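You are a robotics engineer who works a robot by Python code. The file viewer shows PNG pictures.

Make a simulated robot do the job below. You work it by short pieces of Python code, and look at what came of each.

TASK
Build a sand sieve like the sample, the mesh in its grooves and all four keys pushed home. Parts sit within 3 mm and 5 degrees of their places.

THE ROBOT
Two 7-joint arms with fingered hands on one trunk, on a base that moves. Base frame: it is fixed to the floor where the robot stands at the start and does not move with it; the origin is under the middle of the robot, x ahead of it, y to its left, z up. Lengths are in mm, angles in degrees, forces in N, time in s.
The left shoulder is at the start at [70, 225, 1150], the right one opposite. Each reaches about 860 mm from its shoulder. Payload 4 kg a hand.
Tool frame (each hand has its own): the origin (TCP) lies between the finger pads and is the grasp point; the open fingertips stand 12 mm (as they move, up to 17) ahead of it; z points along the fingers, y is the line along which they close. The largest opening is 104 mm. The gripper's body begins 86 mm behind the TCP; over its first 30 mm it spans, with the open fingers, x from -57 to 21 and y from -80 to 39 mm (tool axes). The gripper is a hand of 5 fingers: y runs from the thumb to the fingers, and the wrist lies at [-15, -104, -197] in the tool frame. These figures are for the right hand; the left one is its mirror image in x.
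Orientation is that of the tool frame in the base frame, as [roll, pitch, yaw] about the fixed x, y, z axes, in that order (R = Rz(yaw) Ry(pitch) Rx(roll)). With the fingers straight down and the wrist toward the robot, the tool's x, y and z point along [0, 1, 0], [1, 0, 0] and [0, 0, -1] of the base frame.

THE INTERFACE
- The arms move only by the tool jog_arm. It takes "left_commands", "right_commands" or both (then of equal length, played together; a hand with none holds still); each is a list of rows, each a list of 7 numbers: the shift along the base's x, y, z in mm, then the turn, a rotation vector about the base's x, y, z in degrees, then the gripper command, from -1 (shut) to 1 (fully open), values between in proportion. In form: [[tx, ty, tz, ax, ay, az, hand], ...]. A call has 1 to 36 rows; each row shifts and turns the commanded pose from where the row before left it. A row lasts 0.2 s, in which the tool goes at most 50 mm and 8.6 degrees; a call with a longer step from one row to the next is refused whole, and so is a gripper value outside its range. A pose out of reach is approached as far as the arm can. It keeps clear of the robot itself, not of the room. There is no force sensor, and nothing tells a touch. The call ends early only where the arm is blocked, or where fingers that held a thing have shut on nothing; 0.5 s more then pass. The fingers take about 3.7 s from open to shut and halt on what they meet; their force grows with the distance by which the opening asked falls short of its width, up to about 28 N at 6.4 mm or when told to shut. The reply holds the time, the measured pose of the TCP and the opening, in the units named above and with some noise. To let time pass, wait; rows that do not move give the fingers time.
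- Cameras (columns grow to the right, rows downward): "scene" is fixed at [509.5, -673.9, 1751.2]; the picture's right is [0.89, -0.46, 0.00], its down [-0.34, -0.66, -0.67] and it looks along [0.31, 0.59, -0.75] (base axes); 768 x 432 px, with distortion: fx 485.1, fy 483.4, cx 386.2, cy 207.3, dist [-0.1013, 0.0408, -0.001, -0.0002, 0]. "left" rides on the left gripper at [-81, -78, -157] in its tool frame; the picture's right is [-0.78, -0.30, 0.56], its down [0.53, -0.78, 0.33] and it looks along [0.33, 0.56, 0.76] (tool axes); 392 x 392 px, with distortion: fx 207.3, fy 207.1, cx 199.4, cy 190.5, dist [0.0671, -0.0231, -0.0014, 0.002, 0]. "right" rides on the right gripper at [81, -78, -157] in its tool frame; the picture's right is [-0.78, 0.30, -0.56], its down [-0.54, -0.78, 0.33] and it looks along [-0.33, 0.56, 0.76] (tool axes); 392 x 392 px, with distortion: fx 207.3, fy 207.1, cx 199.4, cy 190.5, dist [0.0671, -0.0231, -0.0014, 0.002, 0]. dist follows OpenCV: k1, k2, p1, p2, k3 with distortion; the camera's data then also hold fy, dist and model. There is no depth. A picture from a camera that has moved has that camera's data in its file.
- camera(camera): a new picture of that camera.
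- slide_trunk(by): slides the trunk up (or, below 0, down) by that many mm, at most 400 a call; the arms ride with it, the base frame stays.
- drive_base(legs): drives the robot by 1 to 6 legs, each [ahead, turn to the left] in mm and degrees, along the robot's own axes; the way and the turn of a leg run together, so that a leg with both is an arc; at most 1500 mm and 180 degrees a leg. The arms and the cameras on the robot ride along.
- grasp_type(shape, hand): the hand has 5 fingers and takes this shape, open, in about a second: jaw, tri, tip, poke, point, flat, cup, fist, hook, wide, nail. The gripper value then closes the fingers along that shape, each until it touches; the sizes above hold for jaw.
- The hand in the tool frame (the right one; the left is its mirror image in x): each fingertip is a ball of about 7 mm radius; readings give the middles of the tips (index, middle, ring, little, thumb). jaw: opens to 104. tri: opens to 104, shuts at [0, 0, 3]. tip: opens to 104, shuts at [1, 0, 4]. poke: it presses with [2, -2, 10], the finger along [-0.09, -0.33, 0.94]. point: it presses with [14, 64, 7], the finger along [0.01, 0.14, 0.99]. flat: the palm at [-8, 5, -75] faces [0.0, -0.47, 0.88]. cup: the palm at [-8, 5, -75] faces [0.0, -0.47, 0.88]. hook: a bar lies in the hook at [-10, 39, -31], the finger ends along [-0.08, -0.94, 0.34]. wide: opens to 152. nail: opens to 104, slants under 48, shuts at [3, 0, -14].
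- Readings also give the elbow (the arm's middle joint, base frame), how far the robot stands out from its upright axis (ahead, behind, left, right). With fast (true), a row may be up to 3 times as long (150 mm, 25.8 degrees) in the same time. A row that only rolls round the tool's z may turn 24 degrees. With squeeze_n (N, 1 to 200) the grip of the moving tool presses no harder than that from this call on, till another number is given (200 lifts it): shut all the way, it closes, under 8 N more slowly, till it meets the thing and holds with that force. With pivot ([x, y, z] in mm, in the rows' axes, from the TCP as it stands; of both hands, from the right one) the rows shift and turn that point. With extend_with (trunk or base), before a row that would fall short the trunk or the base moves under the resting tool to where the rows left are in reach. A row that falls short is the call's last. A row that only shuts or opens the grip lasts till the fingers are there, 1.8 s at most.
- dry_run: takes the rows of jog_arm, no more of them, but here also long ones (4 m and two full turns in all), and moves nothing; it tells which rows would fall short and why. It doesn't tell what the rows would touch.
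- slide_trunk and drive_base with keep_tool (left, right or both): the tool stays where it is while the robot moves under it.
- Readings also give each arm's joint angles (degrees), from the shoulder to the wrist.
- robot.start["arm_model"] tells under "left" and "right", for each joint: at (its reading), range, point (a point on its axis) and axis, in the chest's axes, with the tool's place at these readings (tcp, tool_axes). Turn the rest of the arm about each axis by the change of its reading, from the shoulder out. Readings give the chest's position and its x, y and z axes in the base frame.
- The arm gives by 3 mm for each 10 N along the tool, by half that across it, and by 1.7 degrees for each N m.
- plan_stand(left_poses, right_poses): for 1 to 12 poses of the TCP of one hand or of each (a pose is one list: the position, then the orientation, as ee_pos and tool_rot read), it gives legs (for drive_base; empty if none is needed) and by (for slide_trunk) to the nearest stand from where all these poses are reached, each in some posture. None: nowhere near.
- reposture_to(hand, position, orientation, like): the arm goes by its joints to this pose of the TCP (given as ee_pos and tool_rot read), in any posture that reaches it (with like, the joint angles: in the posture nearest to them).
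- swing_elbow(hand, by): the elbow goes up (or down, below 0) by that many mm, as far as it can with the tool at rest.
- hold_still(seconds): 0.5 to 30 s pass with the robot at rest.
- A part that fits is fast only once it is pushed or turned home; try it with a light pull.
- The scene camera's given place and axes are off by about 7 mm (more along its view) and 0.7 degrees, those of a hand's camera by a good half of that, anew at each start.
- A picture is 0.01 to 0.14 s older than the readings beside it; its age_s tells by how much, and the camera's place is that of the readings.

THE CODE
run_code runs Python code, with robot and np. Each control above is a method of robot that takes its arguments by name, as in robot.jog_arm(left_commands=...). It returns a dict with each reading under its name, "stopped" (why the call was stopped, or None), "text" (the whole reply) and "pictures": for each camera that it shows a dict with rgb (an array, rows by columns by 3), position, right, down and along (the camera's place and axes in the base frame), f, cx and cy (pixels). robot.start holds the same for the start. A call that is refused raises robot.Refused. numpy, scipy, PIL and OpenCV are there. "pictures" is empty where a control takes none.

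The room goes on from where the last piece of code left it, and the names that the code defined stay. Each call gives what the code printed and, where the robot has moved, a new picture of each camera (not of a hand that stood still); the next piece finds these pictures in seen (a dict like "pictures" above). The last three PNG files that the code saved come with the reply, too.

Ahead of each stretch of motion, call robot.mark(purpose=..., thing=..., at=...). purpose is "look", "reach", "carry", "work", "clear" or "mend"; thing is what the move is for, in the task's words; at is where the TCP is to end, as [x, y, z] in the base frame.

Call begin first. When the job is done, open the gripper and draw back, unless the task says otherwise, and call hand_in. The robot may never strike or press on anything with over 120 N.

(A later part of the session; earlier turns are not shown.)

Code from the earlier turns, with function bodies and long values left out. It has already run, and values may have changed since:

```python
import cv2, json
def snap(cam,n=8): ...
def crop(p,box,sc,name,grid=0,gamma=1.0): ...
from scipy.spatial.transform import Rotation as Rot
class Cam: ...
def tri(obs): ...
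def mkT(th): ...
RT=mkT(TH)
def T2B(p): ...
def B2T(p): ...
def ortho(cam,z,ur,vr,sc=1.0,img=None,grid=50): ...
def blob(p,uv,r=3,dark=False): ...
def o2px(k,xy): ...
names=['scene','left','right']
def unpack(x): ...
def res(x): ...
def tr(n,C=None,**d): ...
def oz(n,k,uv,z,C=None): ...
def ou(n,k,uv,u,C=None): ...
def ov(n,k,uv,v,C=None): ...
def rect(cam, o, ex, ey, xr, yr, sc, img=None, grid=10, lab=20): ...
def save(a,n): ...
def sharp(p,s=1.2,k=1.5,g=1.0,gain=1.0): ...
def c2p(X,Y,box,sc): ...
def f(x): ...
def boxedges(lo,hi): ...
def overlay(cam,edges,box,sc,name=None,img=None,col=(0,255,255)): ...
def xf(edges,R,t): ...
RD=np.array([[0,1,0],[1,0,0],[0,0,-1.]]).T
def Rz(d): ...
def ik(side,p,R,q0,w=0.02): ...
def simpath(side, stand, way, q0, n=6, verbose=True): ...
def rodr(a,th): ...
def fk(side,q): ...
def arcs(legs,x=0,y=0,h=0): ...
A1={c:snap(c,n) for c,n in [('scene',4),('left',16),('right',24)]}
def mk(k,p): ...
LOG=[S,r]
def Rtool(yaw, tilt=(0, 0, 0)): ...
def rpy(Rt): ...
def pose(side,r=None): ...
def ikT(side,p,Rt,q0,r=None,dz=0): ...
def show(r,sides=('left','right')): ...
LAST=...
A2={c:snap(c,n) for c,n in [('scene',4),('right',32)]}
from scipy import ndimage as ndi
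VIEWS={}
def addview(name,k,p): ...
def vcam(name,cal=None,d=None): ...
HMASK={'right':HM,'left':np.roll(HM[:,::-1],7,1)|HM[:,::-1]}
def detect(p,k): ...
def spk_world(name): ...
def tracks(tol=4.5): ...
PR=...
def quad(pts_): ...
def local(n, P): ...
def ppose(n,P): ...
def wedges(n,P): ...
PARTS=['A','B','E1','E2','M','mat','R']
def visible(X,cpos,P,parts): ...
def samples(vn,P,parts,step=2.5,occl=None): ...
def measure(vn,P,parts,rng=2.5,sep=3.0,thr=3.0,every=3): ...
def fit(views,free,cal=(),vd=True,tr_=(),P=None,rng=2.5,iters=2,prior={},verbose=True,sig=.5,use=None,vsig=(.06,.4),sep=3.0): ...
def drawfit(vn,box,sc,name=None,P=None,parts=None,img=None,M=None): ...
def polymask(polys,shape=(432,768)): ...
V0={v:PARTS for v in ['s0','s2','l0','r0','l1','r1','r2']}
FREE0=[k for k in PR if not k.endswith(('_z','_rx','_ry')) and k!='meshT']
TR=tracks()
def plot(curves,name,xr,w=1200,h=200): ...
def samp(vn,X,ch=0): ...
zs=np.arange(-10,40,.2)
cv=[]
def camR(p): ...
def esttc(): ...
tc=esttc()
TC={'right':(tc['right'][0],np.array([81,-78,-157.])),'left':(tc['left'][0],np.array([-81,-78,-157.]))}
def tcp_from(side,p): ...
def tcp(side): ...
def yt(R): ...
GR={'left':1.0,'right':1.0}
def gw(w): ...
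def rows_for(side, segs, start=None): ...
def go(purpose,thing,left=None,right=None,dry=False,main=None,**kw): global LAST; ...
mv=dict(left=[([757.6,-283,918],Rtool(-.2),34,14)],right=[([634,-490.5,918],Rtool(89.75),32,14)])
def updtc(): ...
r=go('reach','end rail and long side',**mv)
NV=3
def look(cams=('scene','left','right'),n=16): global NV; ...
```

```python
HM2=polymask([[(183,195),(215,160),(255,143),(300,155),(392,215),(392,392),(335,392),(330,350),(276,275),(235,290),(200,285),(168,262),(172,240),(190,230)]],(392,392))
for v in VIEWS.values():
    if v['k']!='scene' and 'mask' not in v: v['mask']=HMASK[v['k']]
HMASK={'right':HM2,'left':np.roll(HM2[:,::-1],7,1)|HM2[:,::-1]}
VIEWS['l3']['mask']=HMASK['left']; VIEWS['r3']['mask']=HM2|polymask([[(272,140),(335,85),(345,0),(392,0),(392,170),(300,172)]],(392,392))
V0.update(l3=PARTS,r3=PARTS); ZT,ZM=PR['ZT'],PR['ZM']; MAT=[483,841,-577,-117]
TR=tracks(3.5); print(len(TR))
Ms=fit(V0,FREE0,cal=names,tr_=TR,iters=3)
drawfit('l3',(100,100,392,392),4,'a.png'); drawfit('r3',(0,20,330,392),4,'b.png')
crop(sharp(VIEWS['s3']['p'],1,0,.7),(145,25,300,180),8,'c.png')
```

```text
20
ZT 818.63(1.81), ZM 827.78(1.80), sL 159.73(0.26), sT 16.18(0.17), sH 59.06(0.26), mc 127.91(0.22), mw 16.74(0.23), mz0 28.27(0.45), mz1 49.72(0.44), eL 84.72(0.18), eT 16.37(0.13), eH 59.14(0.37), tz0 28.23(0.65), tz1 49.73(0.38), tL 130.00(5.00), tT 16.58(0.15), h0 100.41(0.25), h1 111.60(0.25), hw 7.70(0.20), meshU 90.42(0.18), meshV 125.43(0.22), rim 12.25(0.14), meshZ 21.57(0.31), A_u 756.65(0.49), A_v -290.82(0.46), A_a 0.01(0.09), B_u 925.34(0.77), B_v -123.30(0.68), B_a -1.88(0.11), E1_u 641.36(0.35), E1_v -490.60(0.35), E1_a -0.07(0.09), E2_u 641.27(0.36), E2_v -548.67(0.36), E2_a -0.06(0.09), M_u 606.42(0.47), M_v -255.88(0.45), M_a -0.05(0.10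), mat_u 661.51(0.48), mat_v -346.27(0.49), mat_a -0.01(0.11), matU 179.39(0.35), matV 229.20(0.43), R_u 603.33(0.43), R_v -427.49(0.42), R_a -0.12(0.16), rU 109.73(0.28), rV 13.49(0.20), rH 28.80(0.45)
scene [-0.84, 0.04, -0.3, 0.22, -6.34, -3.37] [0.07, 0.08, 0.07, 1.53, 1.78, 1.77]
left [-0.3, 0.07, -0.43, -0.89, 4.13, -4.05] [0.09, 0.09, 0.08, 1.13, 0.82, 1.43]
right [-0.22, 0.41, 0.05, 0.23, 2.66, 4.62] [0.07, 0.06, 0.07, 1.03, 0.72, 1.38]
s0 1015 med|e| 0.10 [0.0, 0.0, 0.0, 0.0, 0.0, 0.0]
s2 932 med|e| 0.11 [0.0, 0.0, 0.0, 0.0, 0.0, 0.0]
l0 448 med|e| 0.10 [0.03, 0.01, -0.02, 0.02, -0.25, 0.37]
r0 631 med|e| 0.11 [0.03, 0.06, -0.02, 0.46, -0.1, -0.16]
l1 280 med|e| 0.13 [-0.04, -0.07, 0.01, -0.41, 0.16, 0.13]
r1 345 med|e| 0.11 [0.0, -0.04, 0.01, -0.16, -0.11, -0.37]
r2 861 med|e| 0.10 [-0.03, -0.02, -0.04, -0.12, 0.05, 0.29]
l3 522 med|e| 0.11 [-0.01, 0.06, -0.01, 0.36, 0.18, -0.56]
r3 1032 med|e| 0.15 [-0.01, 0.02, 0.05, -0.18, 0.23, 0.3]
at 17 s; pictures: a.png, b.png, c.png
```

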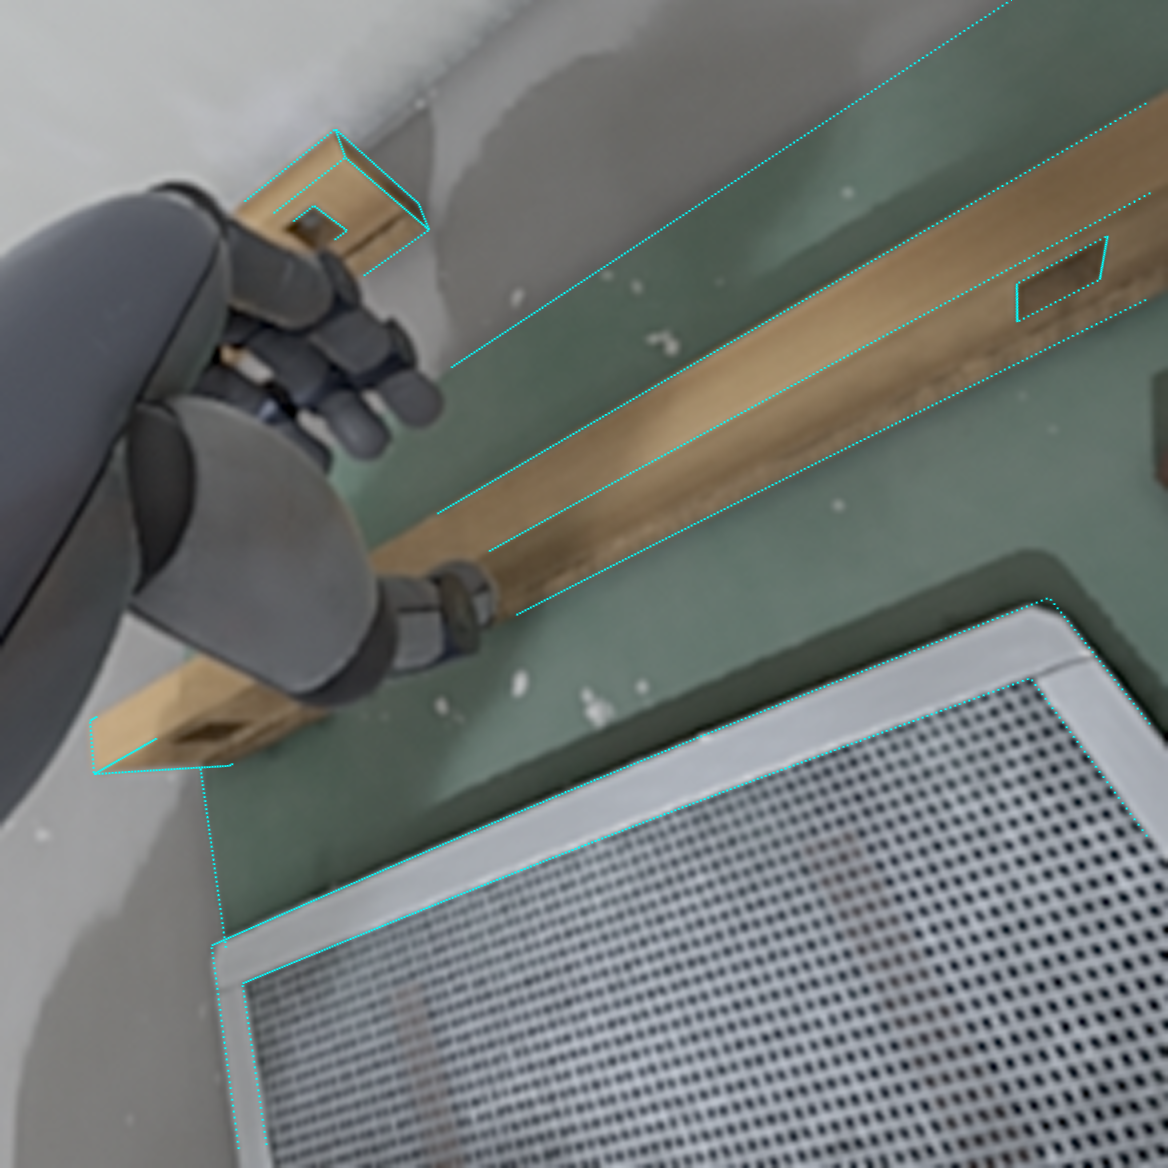

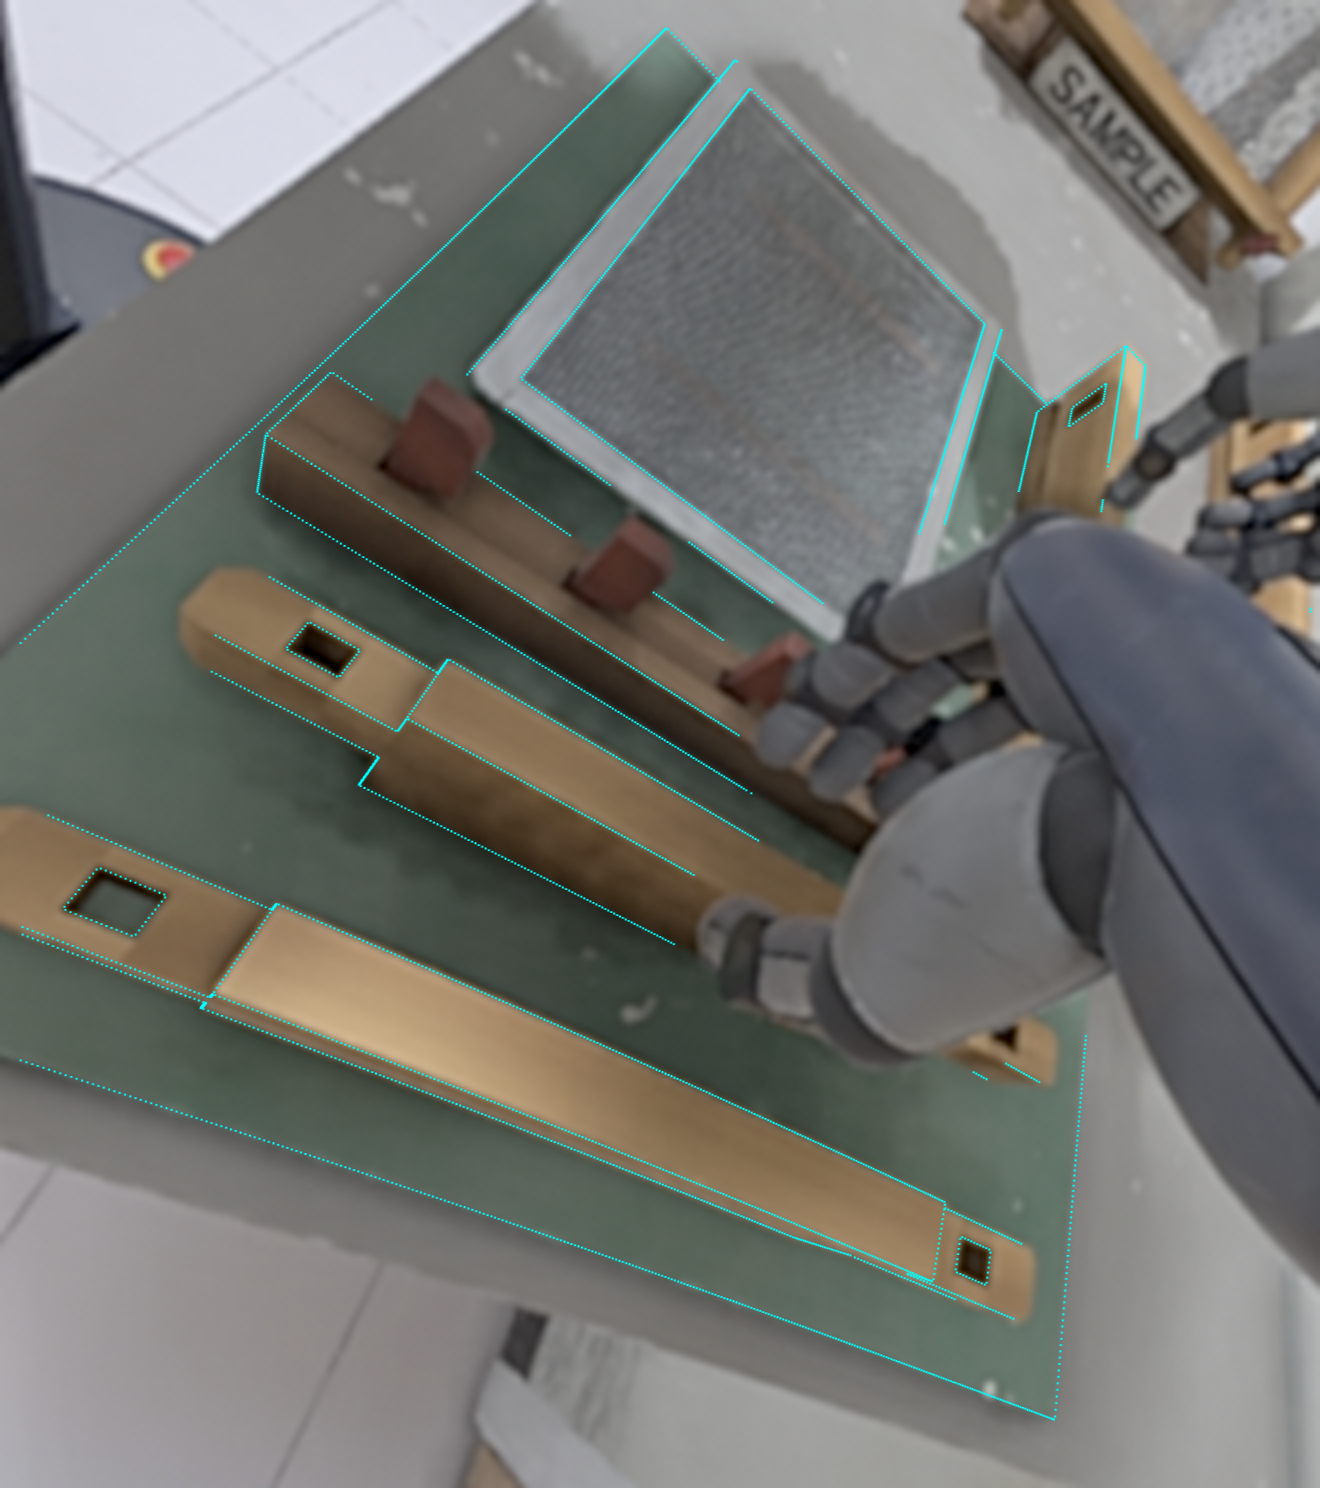

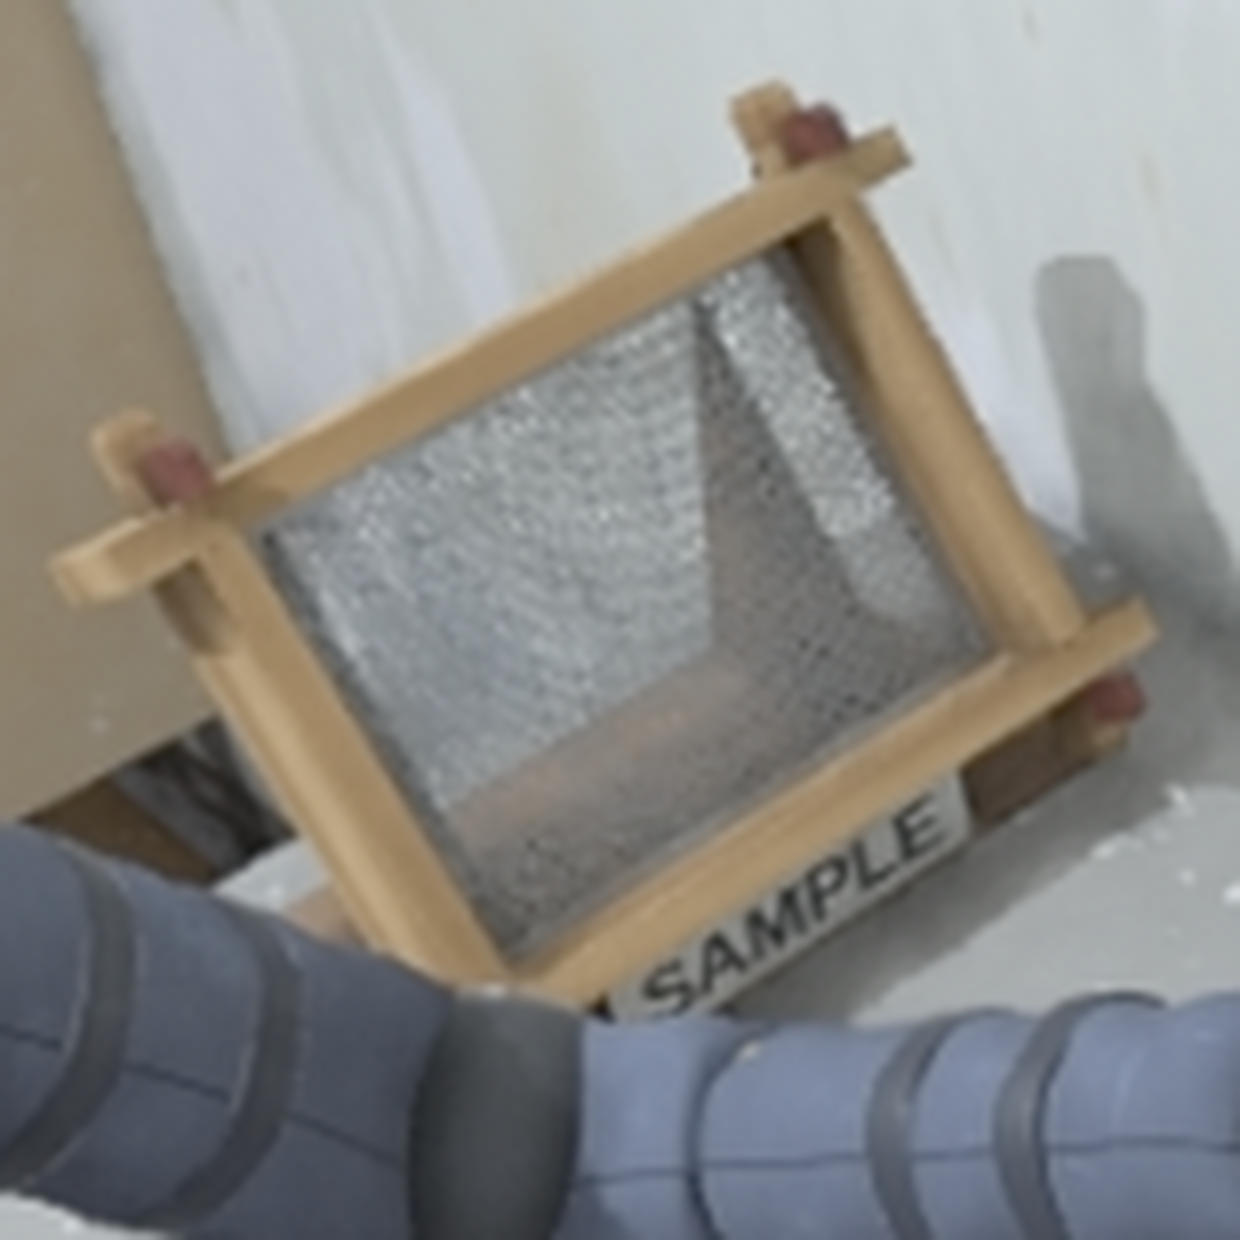

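```python
cv=[]
for vn,n,yr in [('l3','A',(-110,-70)),('l3','A',(-70,-30)),('l3','A',(-155,-115)),('l3','B',(-155,-130)),('r1','A',(-155,-125)),('r2','A',(20,140))]:
    R,t=ppose(n,PR); Y,Z=np.meshgrid(np.linspace(*yr,150),zs); X=np.stack([np.full_like(Y,-8),Y,Z],-1)@R.T+t
    cp=(B2T(vcam(vn).t)-t)@R
    cv.append(('%s %s elev %.0f'%(vn,n,np.degrees(np.arctan2(cp[2]-17,-cp[0]-8))),zs,samp(vn,X).mean(1)))
for vn,xr in [('r3',(-58,-28)),('r3',(0,25))]:
    R,t=ppose('M',PR); Y,Z=np.meshgrid(np.linspace(*xr,150),zs); X=np.stack([Y,np.full_like(Y,-PR['meshV']),Z],-1)@R.T+t
    cv.append(('mesh '+vn,zs,samp(vn,X).mean(1)))
plot(cv,'a.png',(-10,40),h=160)
crop(sharp(VIEWS['l3']['p'],1.2,1.5,.6),(165,125,215,175),14,'b.png')
crop(sharp(VIEWS['r3']['p'],1.2,1.5,.6),(90,90,215,200),9,'c.png')
for s_,vn in(('left','l3'),('right','r3')):
    p,R=tcp_from(s_,VIEWS[vn]['p']); print(s_,vcam(vn).proj(T2B(np.array(r[s_+'_fingertips'])@R.T+p)))
```

```text
left [[200.4 199.7]
 [187.7 208.1]
 [174.  213.5]
 [154.5 217. ]
 [211.8 247.1]]
right [[195.8 202.3]
 [209.1 211.6]
 [224.6 217.5]
 [244.2 220.4]
 [185.1 251.4]]
at 17 s; pictures: a.png, b.png, c.png
```

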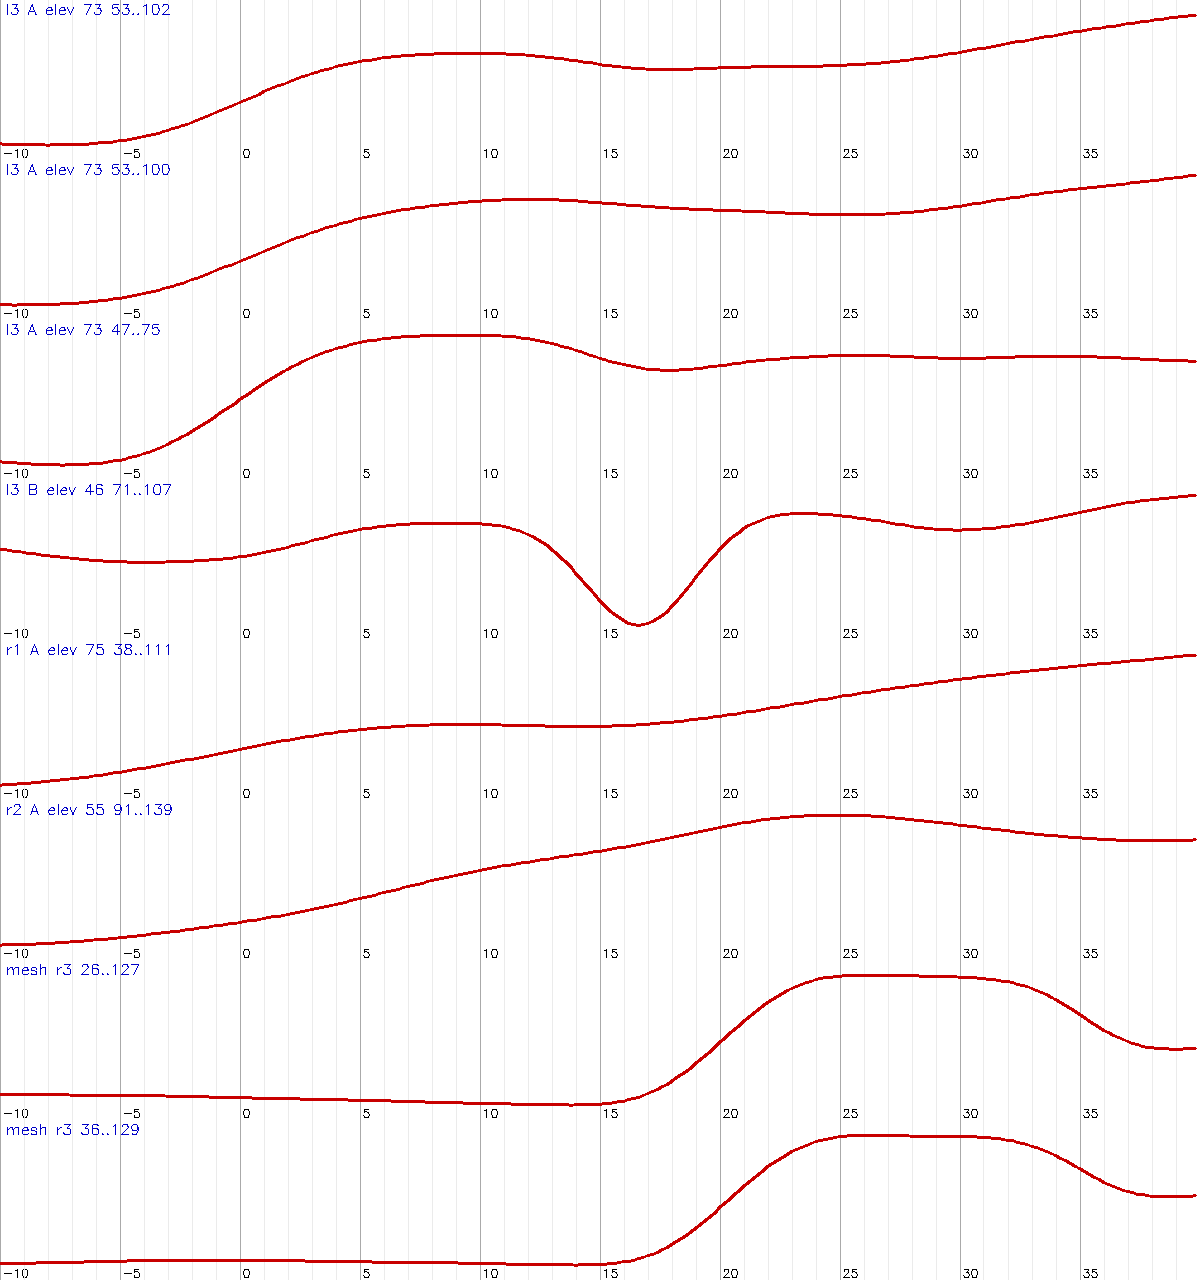

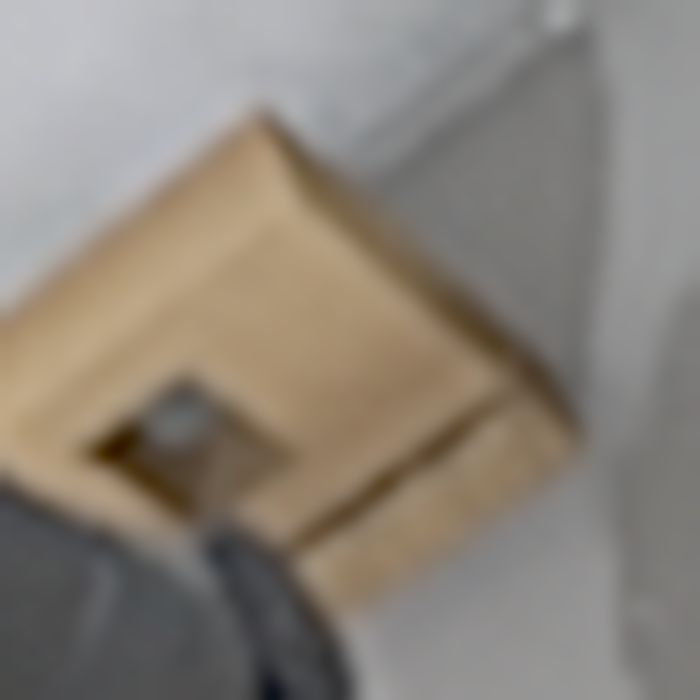

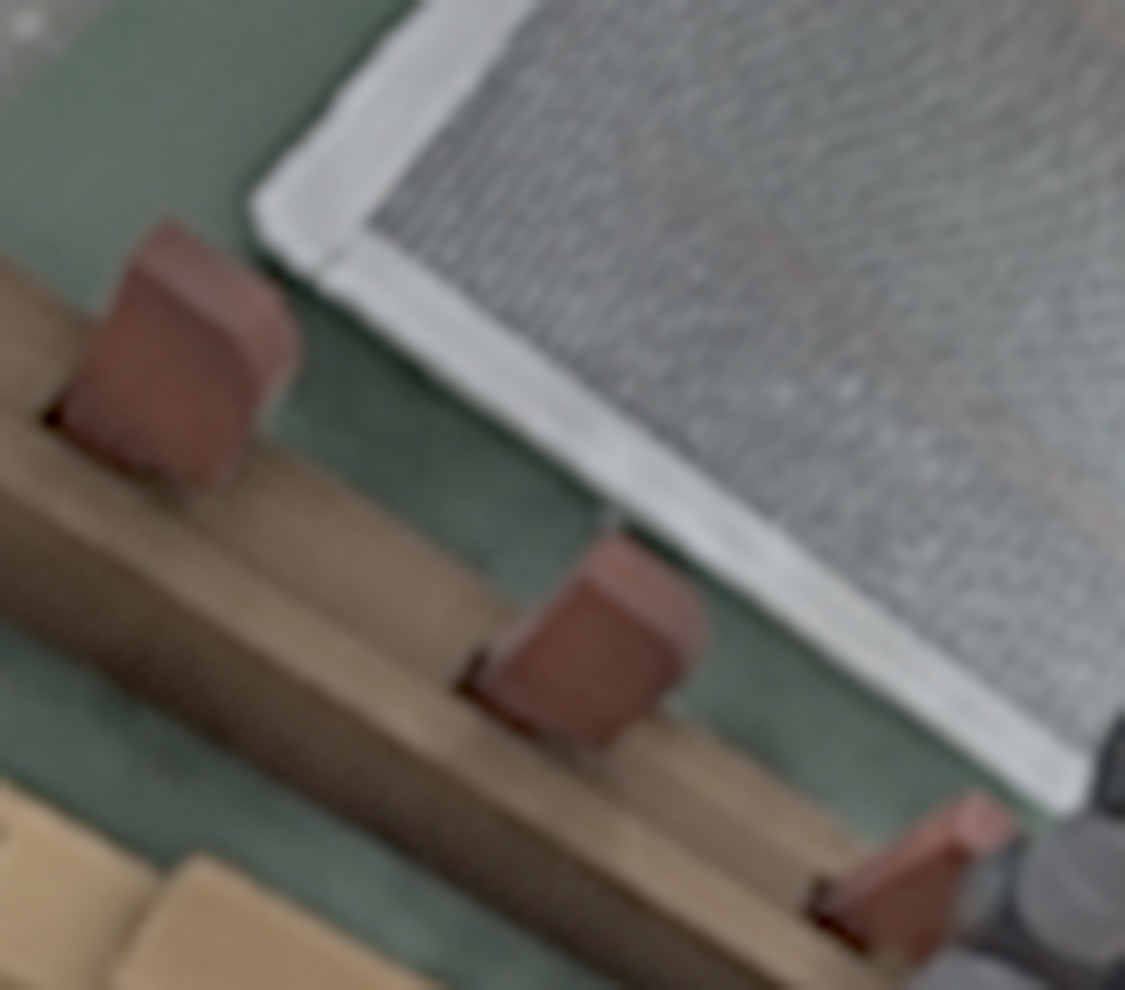

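```python
r=go('reach','end rail and long side',left=[([757.1,-283,868],Rtool(0),28,6)],right=[([634,-490.1,868],Rtool(89.95),28,6)])
print(updtc()); print(r['left_fingertips'],r['right_fingertips'])
look()
VIEWS['r4']['mask']=HM2|polymask([[(272,140),(335,85),(345,0),(392,0),(392,170),(300,172)]],(392,392))
V0.update(l4=PARTS,r4=PARTS); TR=tracks(3.5)
Ms=fit(V0,FREE0,cal=names,tr_=TR,iters=2)
drawfit('l4',(100,60,392,392),4,'a.png'); drawfit('r4',(0,20,330,392),4,'b.png')
```

```text
t 18.3 stopped None | []
left [756.47, -283.62, 868.8] err [-0.63, -0.62, 0.8] (-0.12, [0.11, 0.19, -0.0]) w 26.5 q [33.4, 8.5, -52.1, 93.0, -1.6, -90.3, 62.0] elb [523.7   6.6 992.1]
right [634.51, -490.34, 867.65] err [0.51, -0.24, -0.35] (89.74, [-0.01, -0.05, 0.0]) w 27.9 q [48.0, 49.0, -63.4, 88.3, 100.1, -70.3, -76.1] elb [ 359.2 -696.6 1113.2]
{'left': (array([ -82.1,  -78.7, -157. ]), array([0. , 0.1, 0.3]), 3), 'right': (array([  80.2,  -78.4, -157.4]), array([0.9, 1.1, 1.1]), 3)}
[[-5.7, 20.9, 4.0], [10.8, 20.8, 4.5], [27.3, 21.8, 0.0], [43.1, 24.4, -11.5], [-1.0, -21.7, 2.8]] [[6.5, 20.7, 4.3], [-11.2, 21.1, 3.8], [-26.6, 21.8, -0.2], [-43.6, 24.3, -12.6], [-0.1, -21.7, 3.3]]
['s4', 'l4', 'r4']
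ZT 818.77(1.79), ZM 827.83(1.78), sL 159.75(0.23), sT 16.12(0.15), sH 59.36(0.20), mc 127.97(0.20), mw 16.78(0.18), mz0 28.36(0.36), mz1 50.00(0.30), eL 84.76(0.17), eT 16.30(0.10), eH 59.30(0.31), tz0 28.20(0.51), tz1 49.85(0.31), tL 130.00(5.00), tT 16.51(0.11), h0 100.27(0.21), h1 111.66(0.22), hw 7.93(0.14), meshU 90.35(0.15), meshV 125.31(0.20), rim 12.19(0.10), meshZ 21.46(0.23), A_u 756.76(0.45), A_v -290.64(0.42), A_a 0.01(0.08), B_u 925.34(0.70), B_v -122.99(0.62), B_a -1.85(0.10), E1_u 641.55(0.32), E1_v -490.51(0.33), E1_a -0.02(0.09), E2_u 641.52(0.33), E2_v -548.63(0.33), E2_a -0.06(0.08), M_u 606.51(0.43), M_v -255.78(0.41), M_a -0.06(0.09), mat_u 661.67(0.42), mat_v -346.10(0.42), mat_a 0.00(0.10), matU 179.42(0.29), matV 229.44(0.35), R_u 603.63(0.43), R_v -427.29(0.40), R_a -0.09(0.15), rU 109.74(0.32), rV 13.56(0.17), rH 28.78(0.38)
scene [-0.81, 0.01, -0.32, 0.83, -6.1, -3.44] [0.07, 0.08, 0.06, 1.44, 1.72, 1.7]
left [-0.28, 0.06, -0.44, -1.23, 4.66, -4.24] [0.08, 0.07, 0.07, 1.07, 0.75, 1.4]
right [-0.2, 0.43, 0.02, 0.05, 2.44, 4.47] [0.06, 0.05, 0.06, 1.02, 0.69, 1.37]
s0 1019 med|e| 0.11 [0.0, 0.0, 0.0, 0.0, 0.0, 0.0]
s2 939 med|e| 0.11 [0.0, 0.0, 0.0, 0.0, 0.0, 0.0]
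l0 450 med|e| 0.11 [0.03, 0.01, -0.03, 0.08, -0.32, 0.41]
r0 628 med|e| 0.13 [0.03, 0.07, -0.01, 0.47, -0.11, -0.21]
l1 263 med|e| 0.13 [-0.03, -0.07, 0.01, -0.44, 0.08, 0.12]
r1 354 med|e| 0.19 [0.01, -0.04, 0.01, -0.1, -0.15, -0.42]
r2 867 med|e| 0.12 [-0.04, -0.01, -0.04, 0.07, 0.23, 0.46]
l3 523 med|e| 0.10 [0.0, 0.06, -0.01, 0.32, -0.18, -0.58]
r3 1033 med|e| 0.12 [-0.02, 0.02, 0.06, 0.08, 0.45, 0.41]
l4 612 med|e| 0.10 [-0.02, -0.0, 0.02, 0.01, 0.53, -0.0]
r4 1120 med|e| 0.18 [0.02, -0.02, -0.01, -0.52, -0.36, -0.18]
at 18 s; pictures: scene, right, left, a.png, b.png
```

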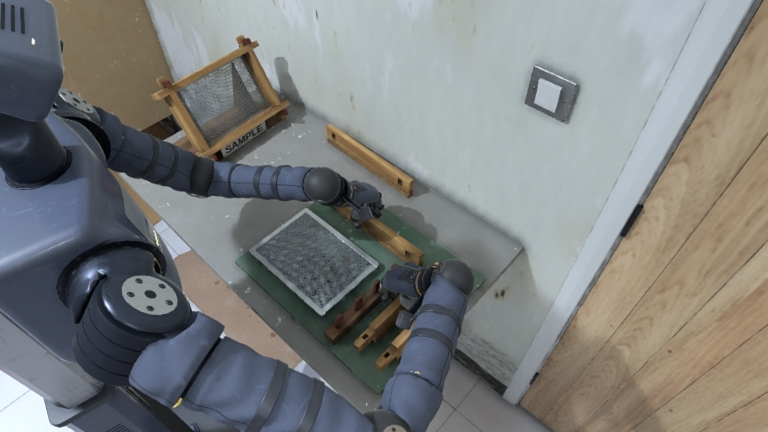

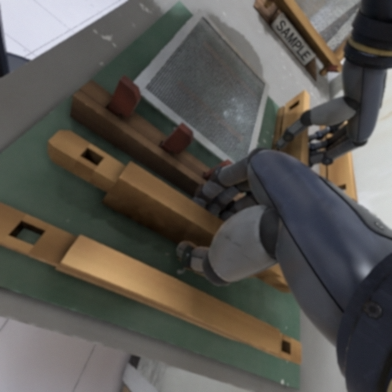

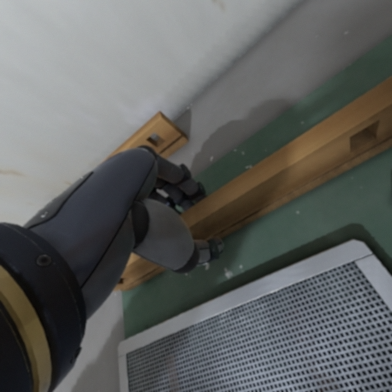

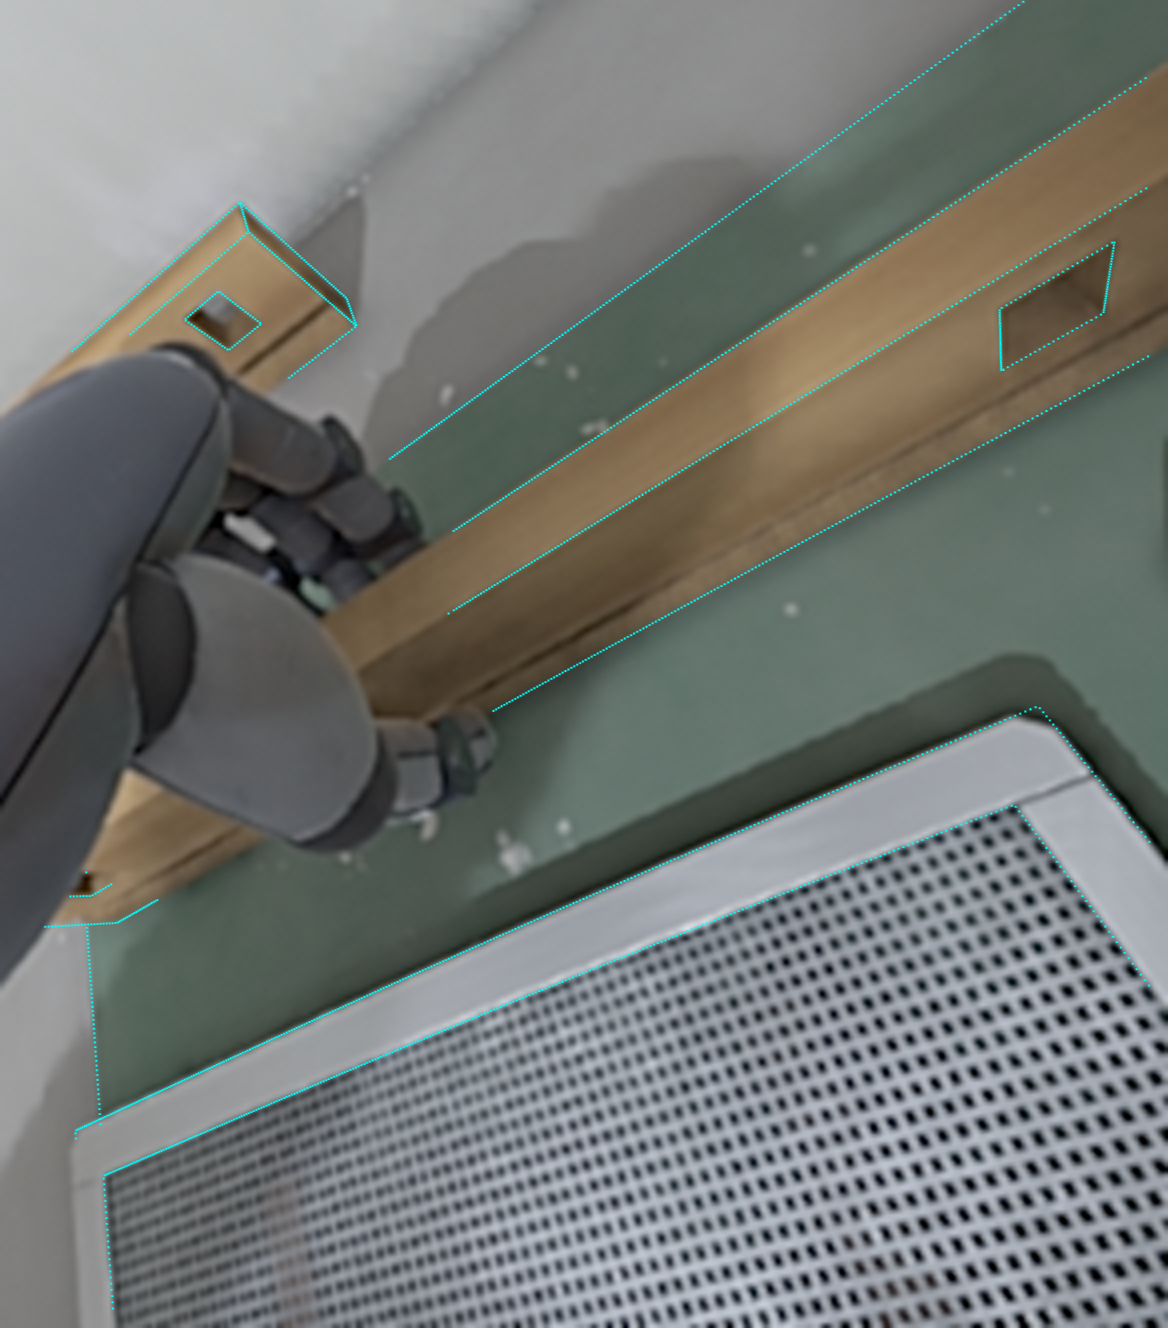

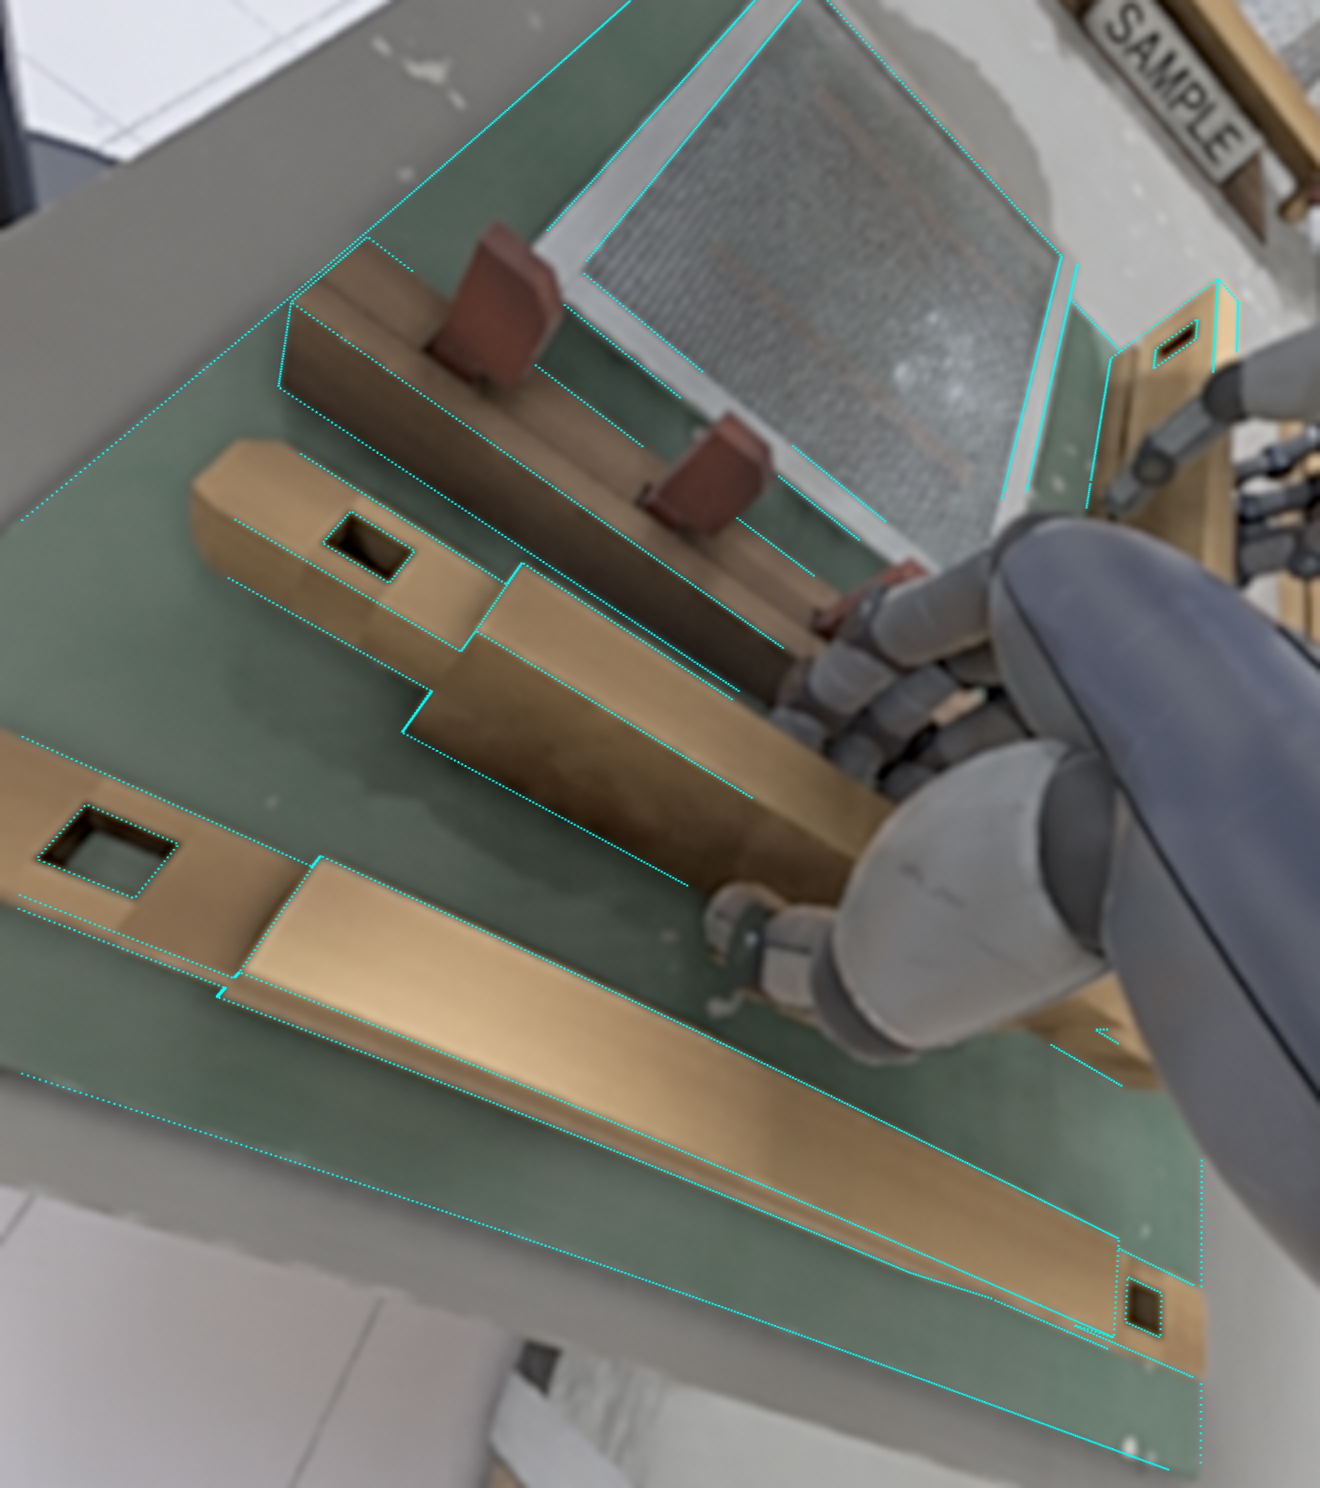

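```python
print(LOG[-1].keys(), LOG[-1]['pictures'].keys())
for rr,n in((LOG[0],'0'),(LOG[1],'1'),(LOG[3],'2'),(LOG[-2],'3'),(LOG[-1],'4')):
    for s_ in('left','right'):
        vn=s_[0]+n
        if vn not in VIEWS: continue
        p,R=tcp_from(s_,VIEWS[vn]['p']); pe,Re=pose(s_,rr)
        Rc=np.array(rr['chest axes']).T; pf=B2T(Rc@fk(s_,np.array(rr[s_+'_joint angles']))[0]+rr['chest position'])
        print(vn,p,'ee-cam (tool)',R.T@(pe-p),'fk-cam',pf-p,'rot',np.round(np.degrees(Rot.from_matrix(Re@R.T).as_rotvec()),2).tolist())
print([tcp('left')[0].round(2).tolist() for i in range(3)], seen['left']['position'],VIEWS['l4']['p']['position'],VIEWS['l4']['p']['age_s'])
cv=[]
for vn,n,yr in [('l4','A',(-110,-70)),('l4','A',(-45,-10)),('l4','A',(-145,-115)),('l4','B',(-155,-125)),('r4','A',(60,140))]:
    R,t=ppose(n,PR); Y,Z=np.meshgrid(np.linspace(*yr,150),zs); X=np.stack([np.full_like(Y,-8),Y,Z],-1)@R.T+t
    cp=(B2T(vcam(vn).t)-t)@R
    cv.append(('%s %s elev %.0f'%(vn,n,np.degrees(np.arctan2(cp[2]-17,-cp[0]-8))),zs,samp(vn,X).mean(1)))
plot(cv,'a.png',(-10,40),h=160)
im=sharp(VIEWS['r4']['p'],1.2,1.5,.6)
save(np.hstack([rect(vcam('r4'),[0,-431,PR['ZM']],[1,0,0],[0,0,1],(500,600),(15,85),8,img=im,grid=5,lab=10),rect(vcam('r4'),[PR['E1_u'],PR['E1_v'],PR['ZM']+49.85],[1,0,0],[0,1,0],(-145,-75),(-35,35),8,img=im,grid=5,lab=10)]),'b.png')
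```

```text
dict_keys(['stopped', 'text', 'time_s', 'left_ee_pos', 'left_tool_rot', 'left_width', 'left_shape', 'left_fingertips', 'left_joint angles', 'left_elbow', 'right_ee_pos', 'right_tool_rot', 'right_width', 'right_shape', 'right_fingertips', 'right_joint angles', 'right_elbow', "left joints allow a turn about the tool's z of", "right joints allow a turn about the tool's z of", 'trunk travel left (down, up)', 'robot x, y, heading', 'stands out', 'chest position', 'chest axes', 'pictures']) dict_keys([])
l0 [ 633.3   44.6 1076.1] ee-cam (tool) [1.  1.  0.4] fk-cam [-0.  -0.6 -0.8] rot [-0.01, -0.02, -0.1]
r0 [ 428.  -450.1 1077.7] ee-cam (tool) [ 1.4  1.  -1.1] fk-cam [ 0.1 -0.5 -0.1] rot [0.02, 0.06, -0.06]
l1 [ 836.2  -57.6 1075.9] ee-cam (tool) [ 1.3  0.7 -0.4] fk-cam [-0.1  1.8 -0.3] rot [0.07, 0.01, 0.05]
r1 [ 703.9 -576.3 1078.5] ee-cam (tool) [ 1.7 -0.9  1.3] fk-cam [-0.2  1.2 -0.1] rot [0.14, -0.08, -0.02]
r2 [ 640.3 -547.1  961.6] ee-cam (tool) [-0.4  1.   1.1] fk-cam [ 0.6  0.2 -1.4] rot [-0.04, -0.02, 0.02]
l3 [ 759.3 -282.   918.2] ee-cam (tool) [-1.  -0.8 -0.4] fk-cam [-0.9 -0.9  0.1] rot [0.01, 0.02, -0.12]
r3 [ 634.1 -489.7  917.5] ee-cam (tool) [-1.5  0.6  0.8] fk-cam [ 0.6 -0.  -0.9] rot [-0.0, 0.15, -0.12]
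l4 [ 756.5 -283.6  868.8] ee-cam (tool) [0.8 0.  0.8] fk-cam [-1.1 -0.2 -0.6] rot [0.09, -0.19, -0.08]
r4 [ 634.5 -490.3  867.7] ee-cam (tool) [-0.   0.7  1.3] fk-cam [-0.3 -0.2 -0.3] rot [0.01, 0.05, -0.04]
[[756.47, -283.62, 868.8], [756.47, -283.62, 868.8], [756.47, -283.62, 868.8]] [ 763.2 -106.6 1025.9] [ 763.2 -106.6 1025.9] 0.051
at 18 s; pictures: a.png, b.png
```

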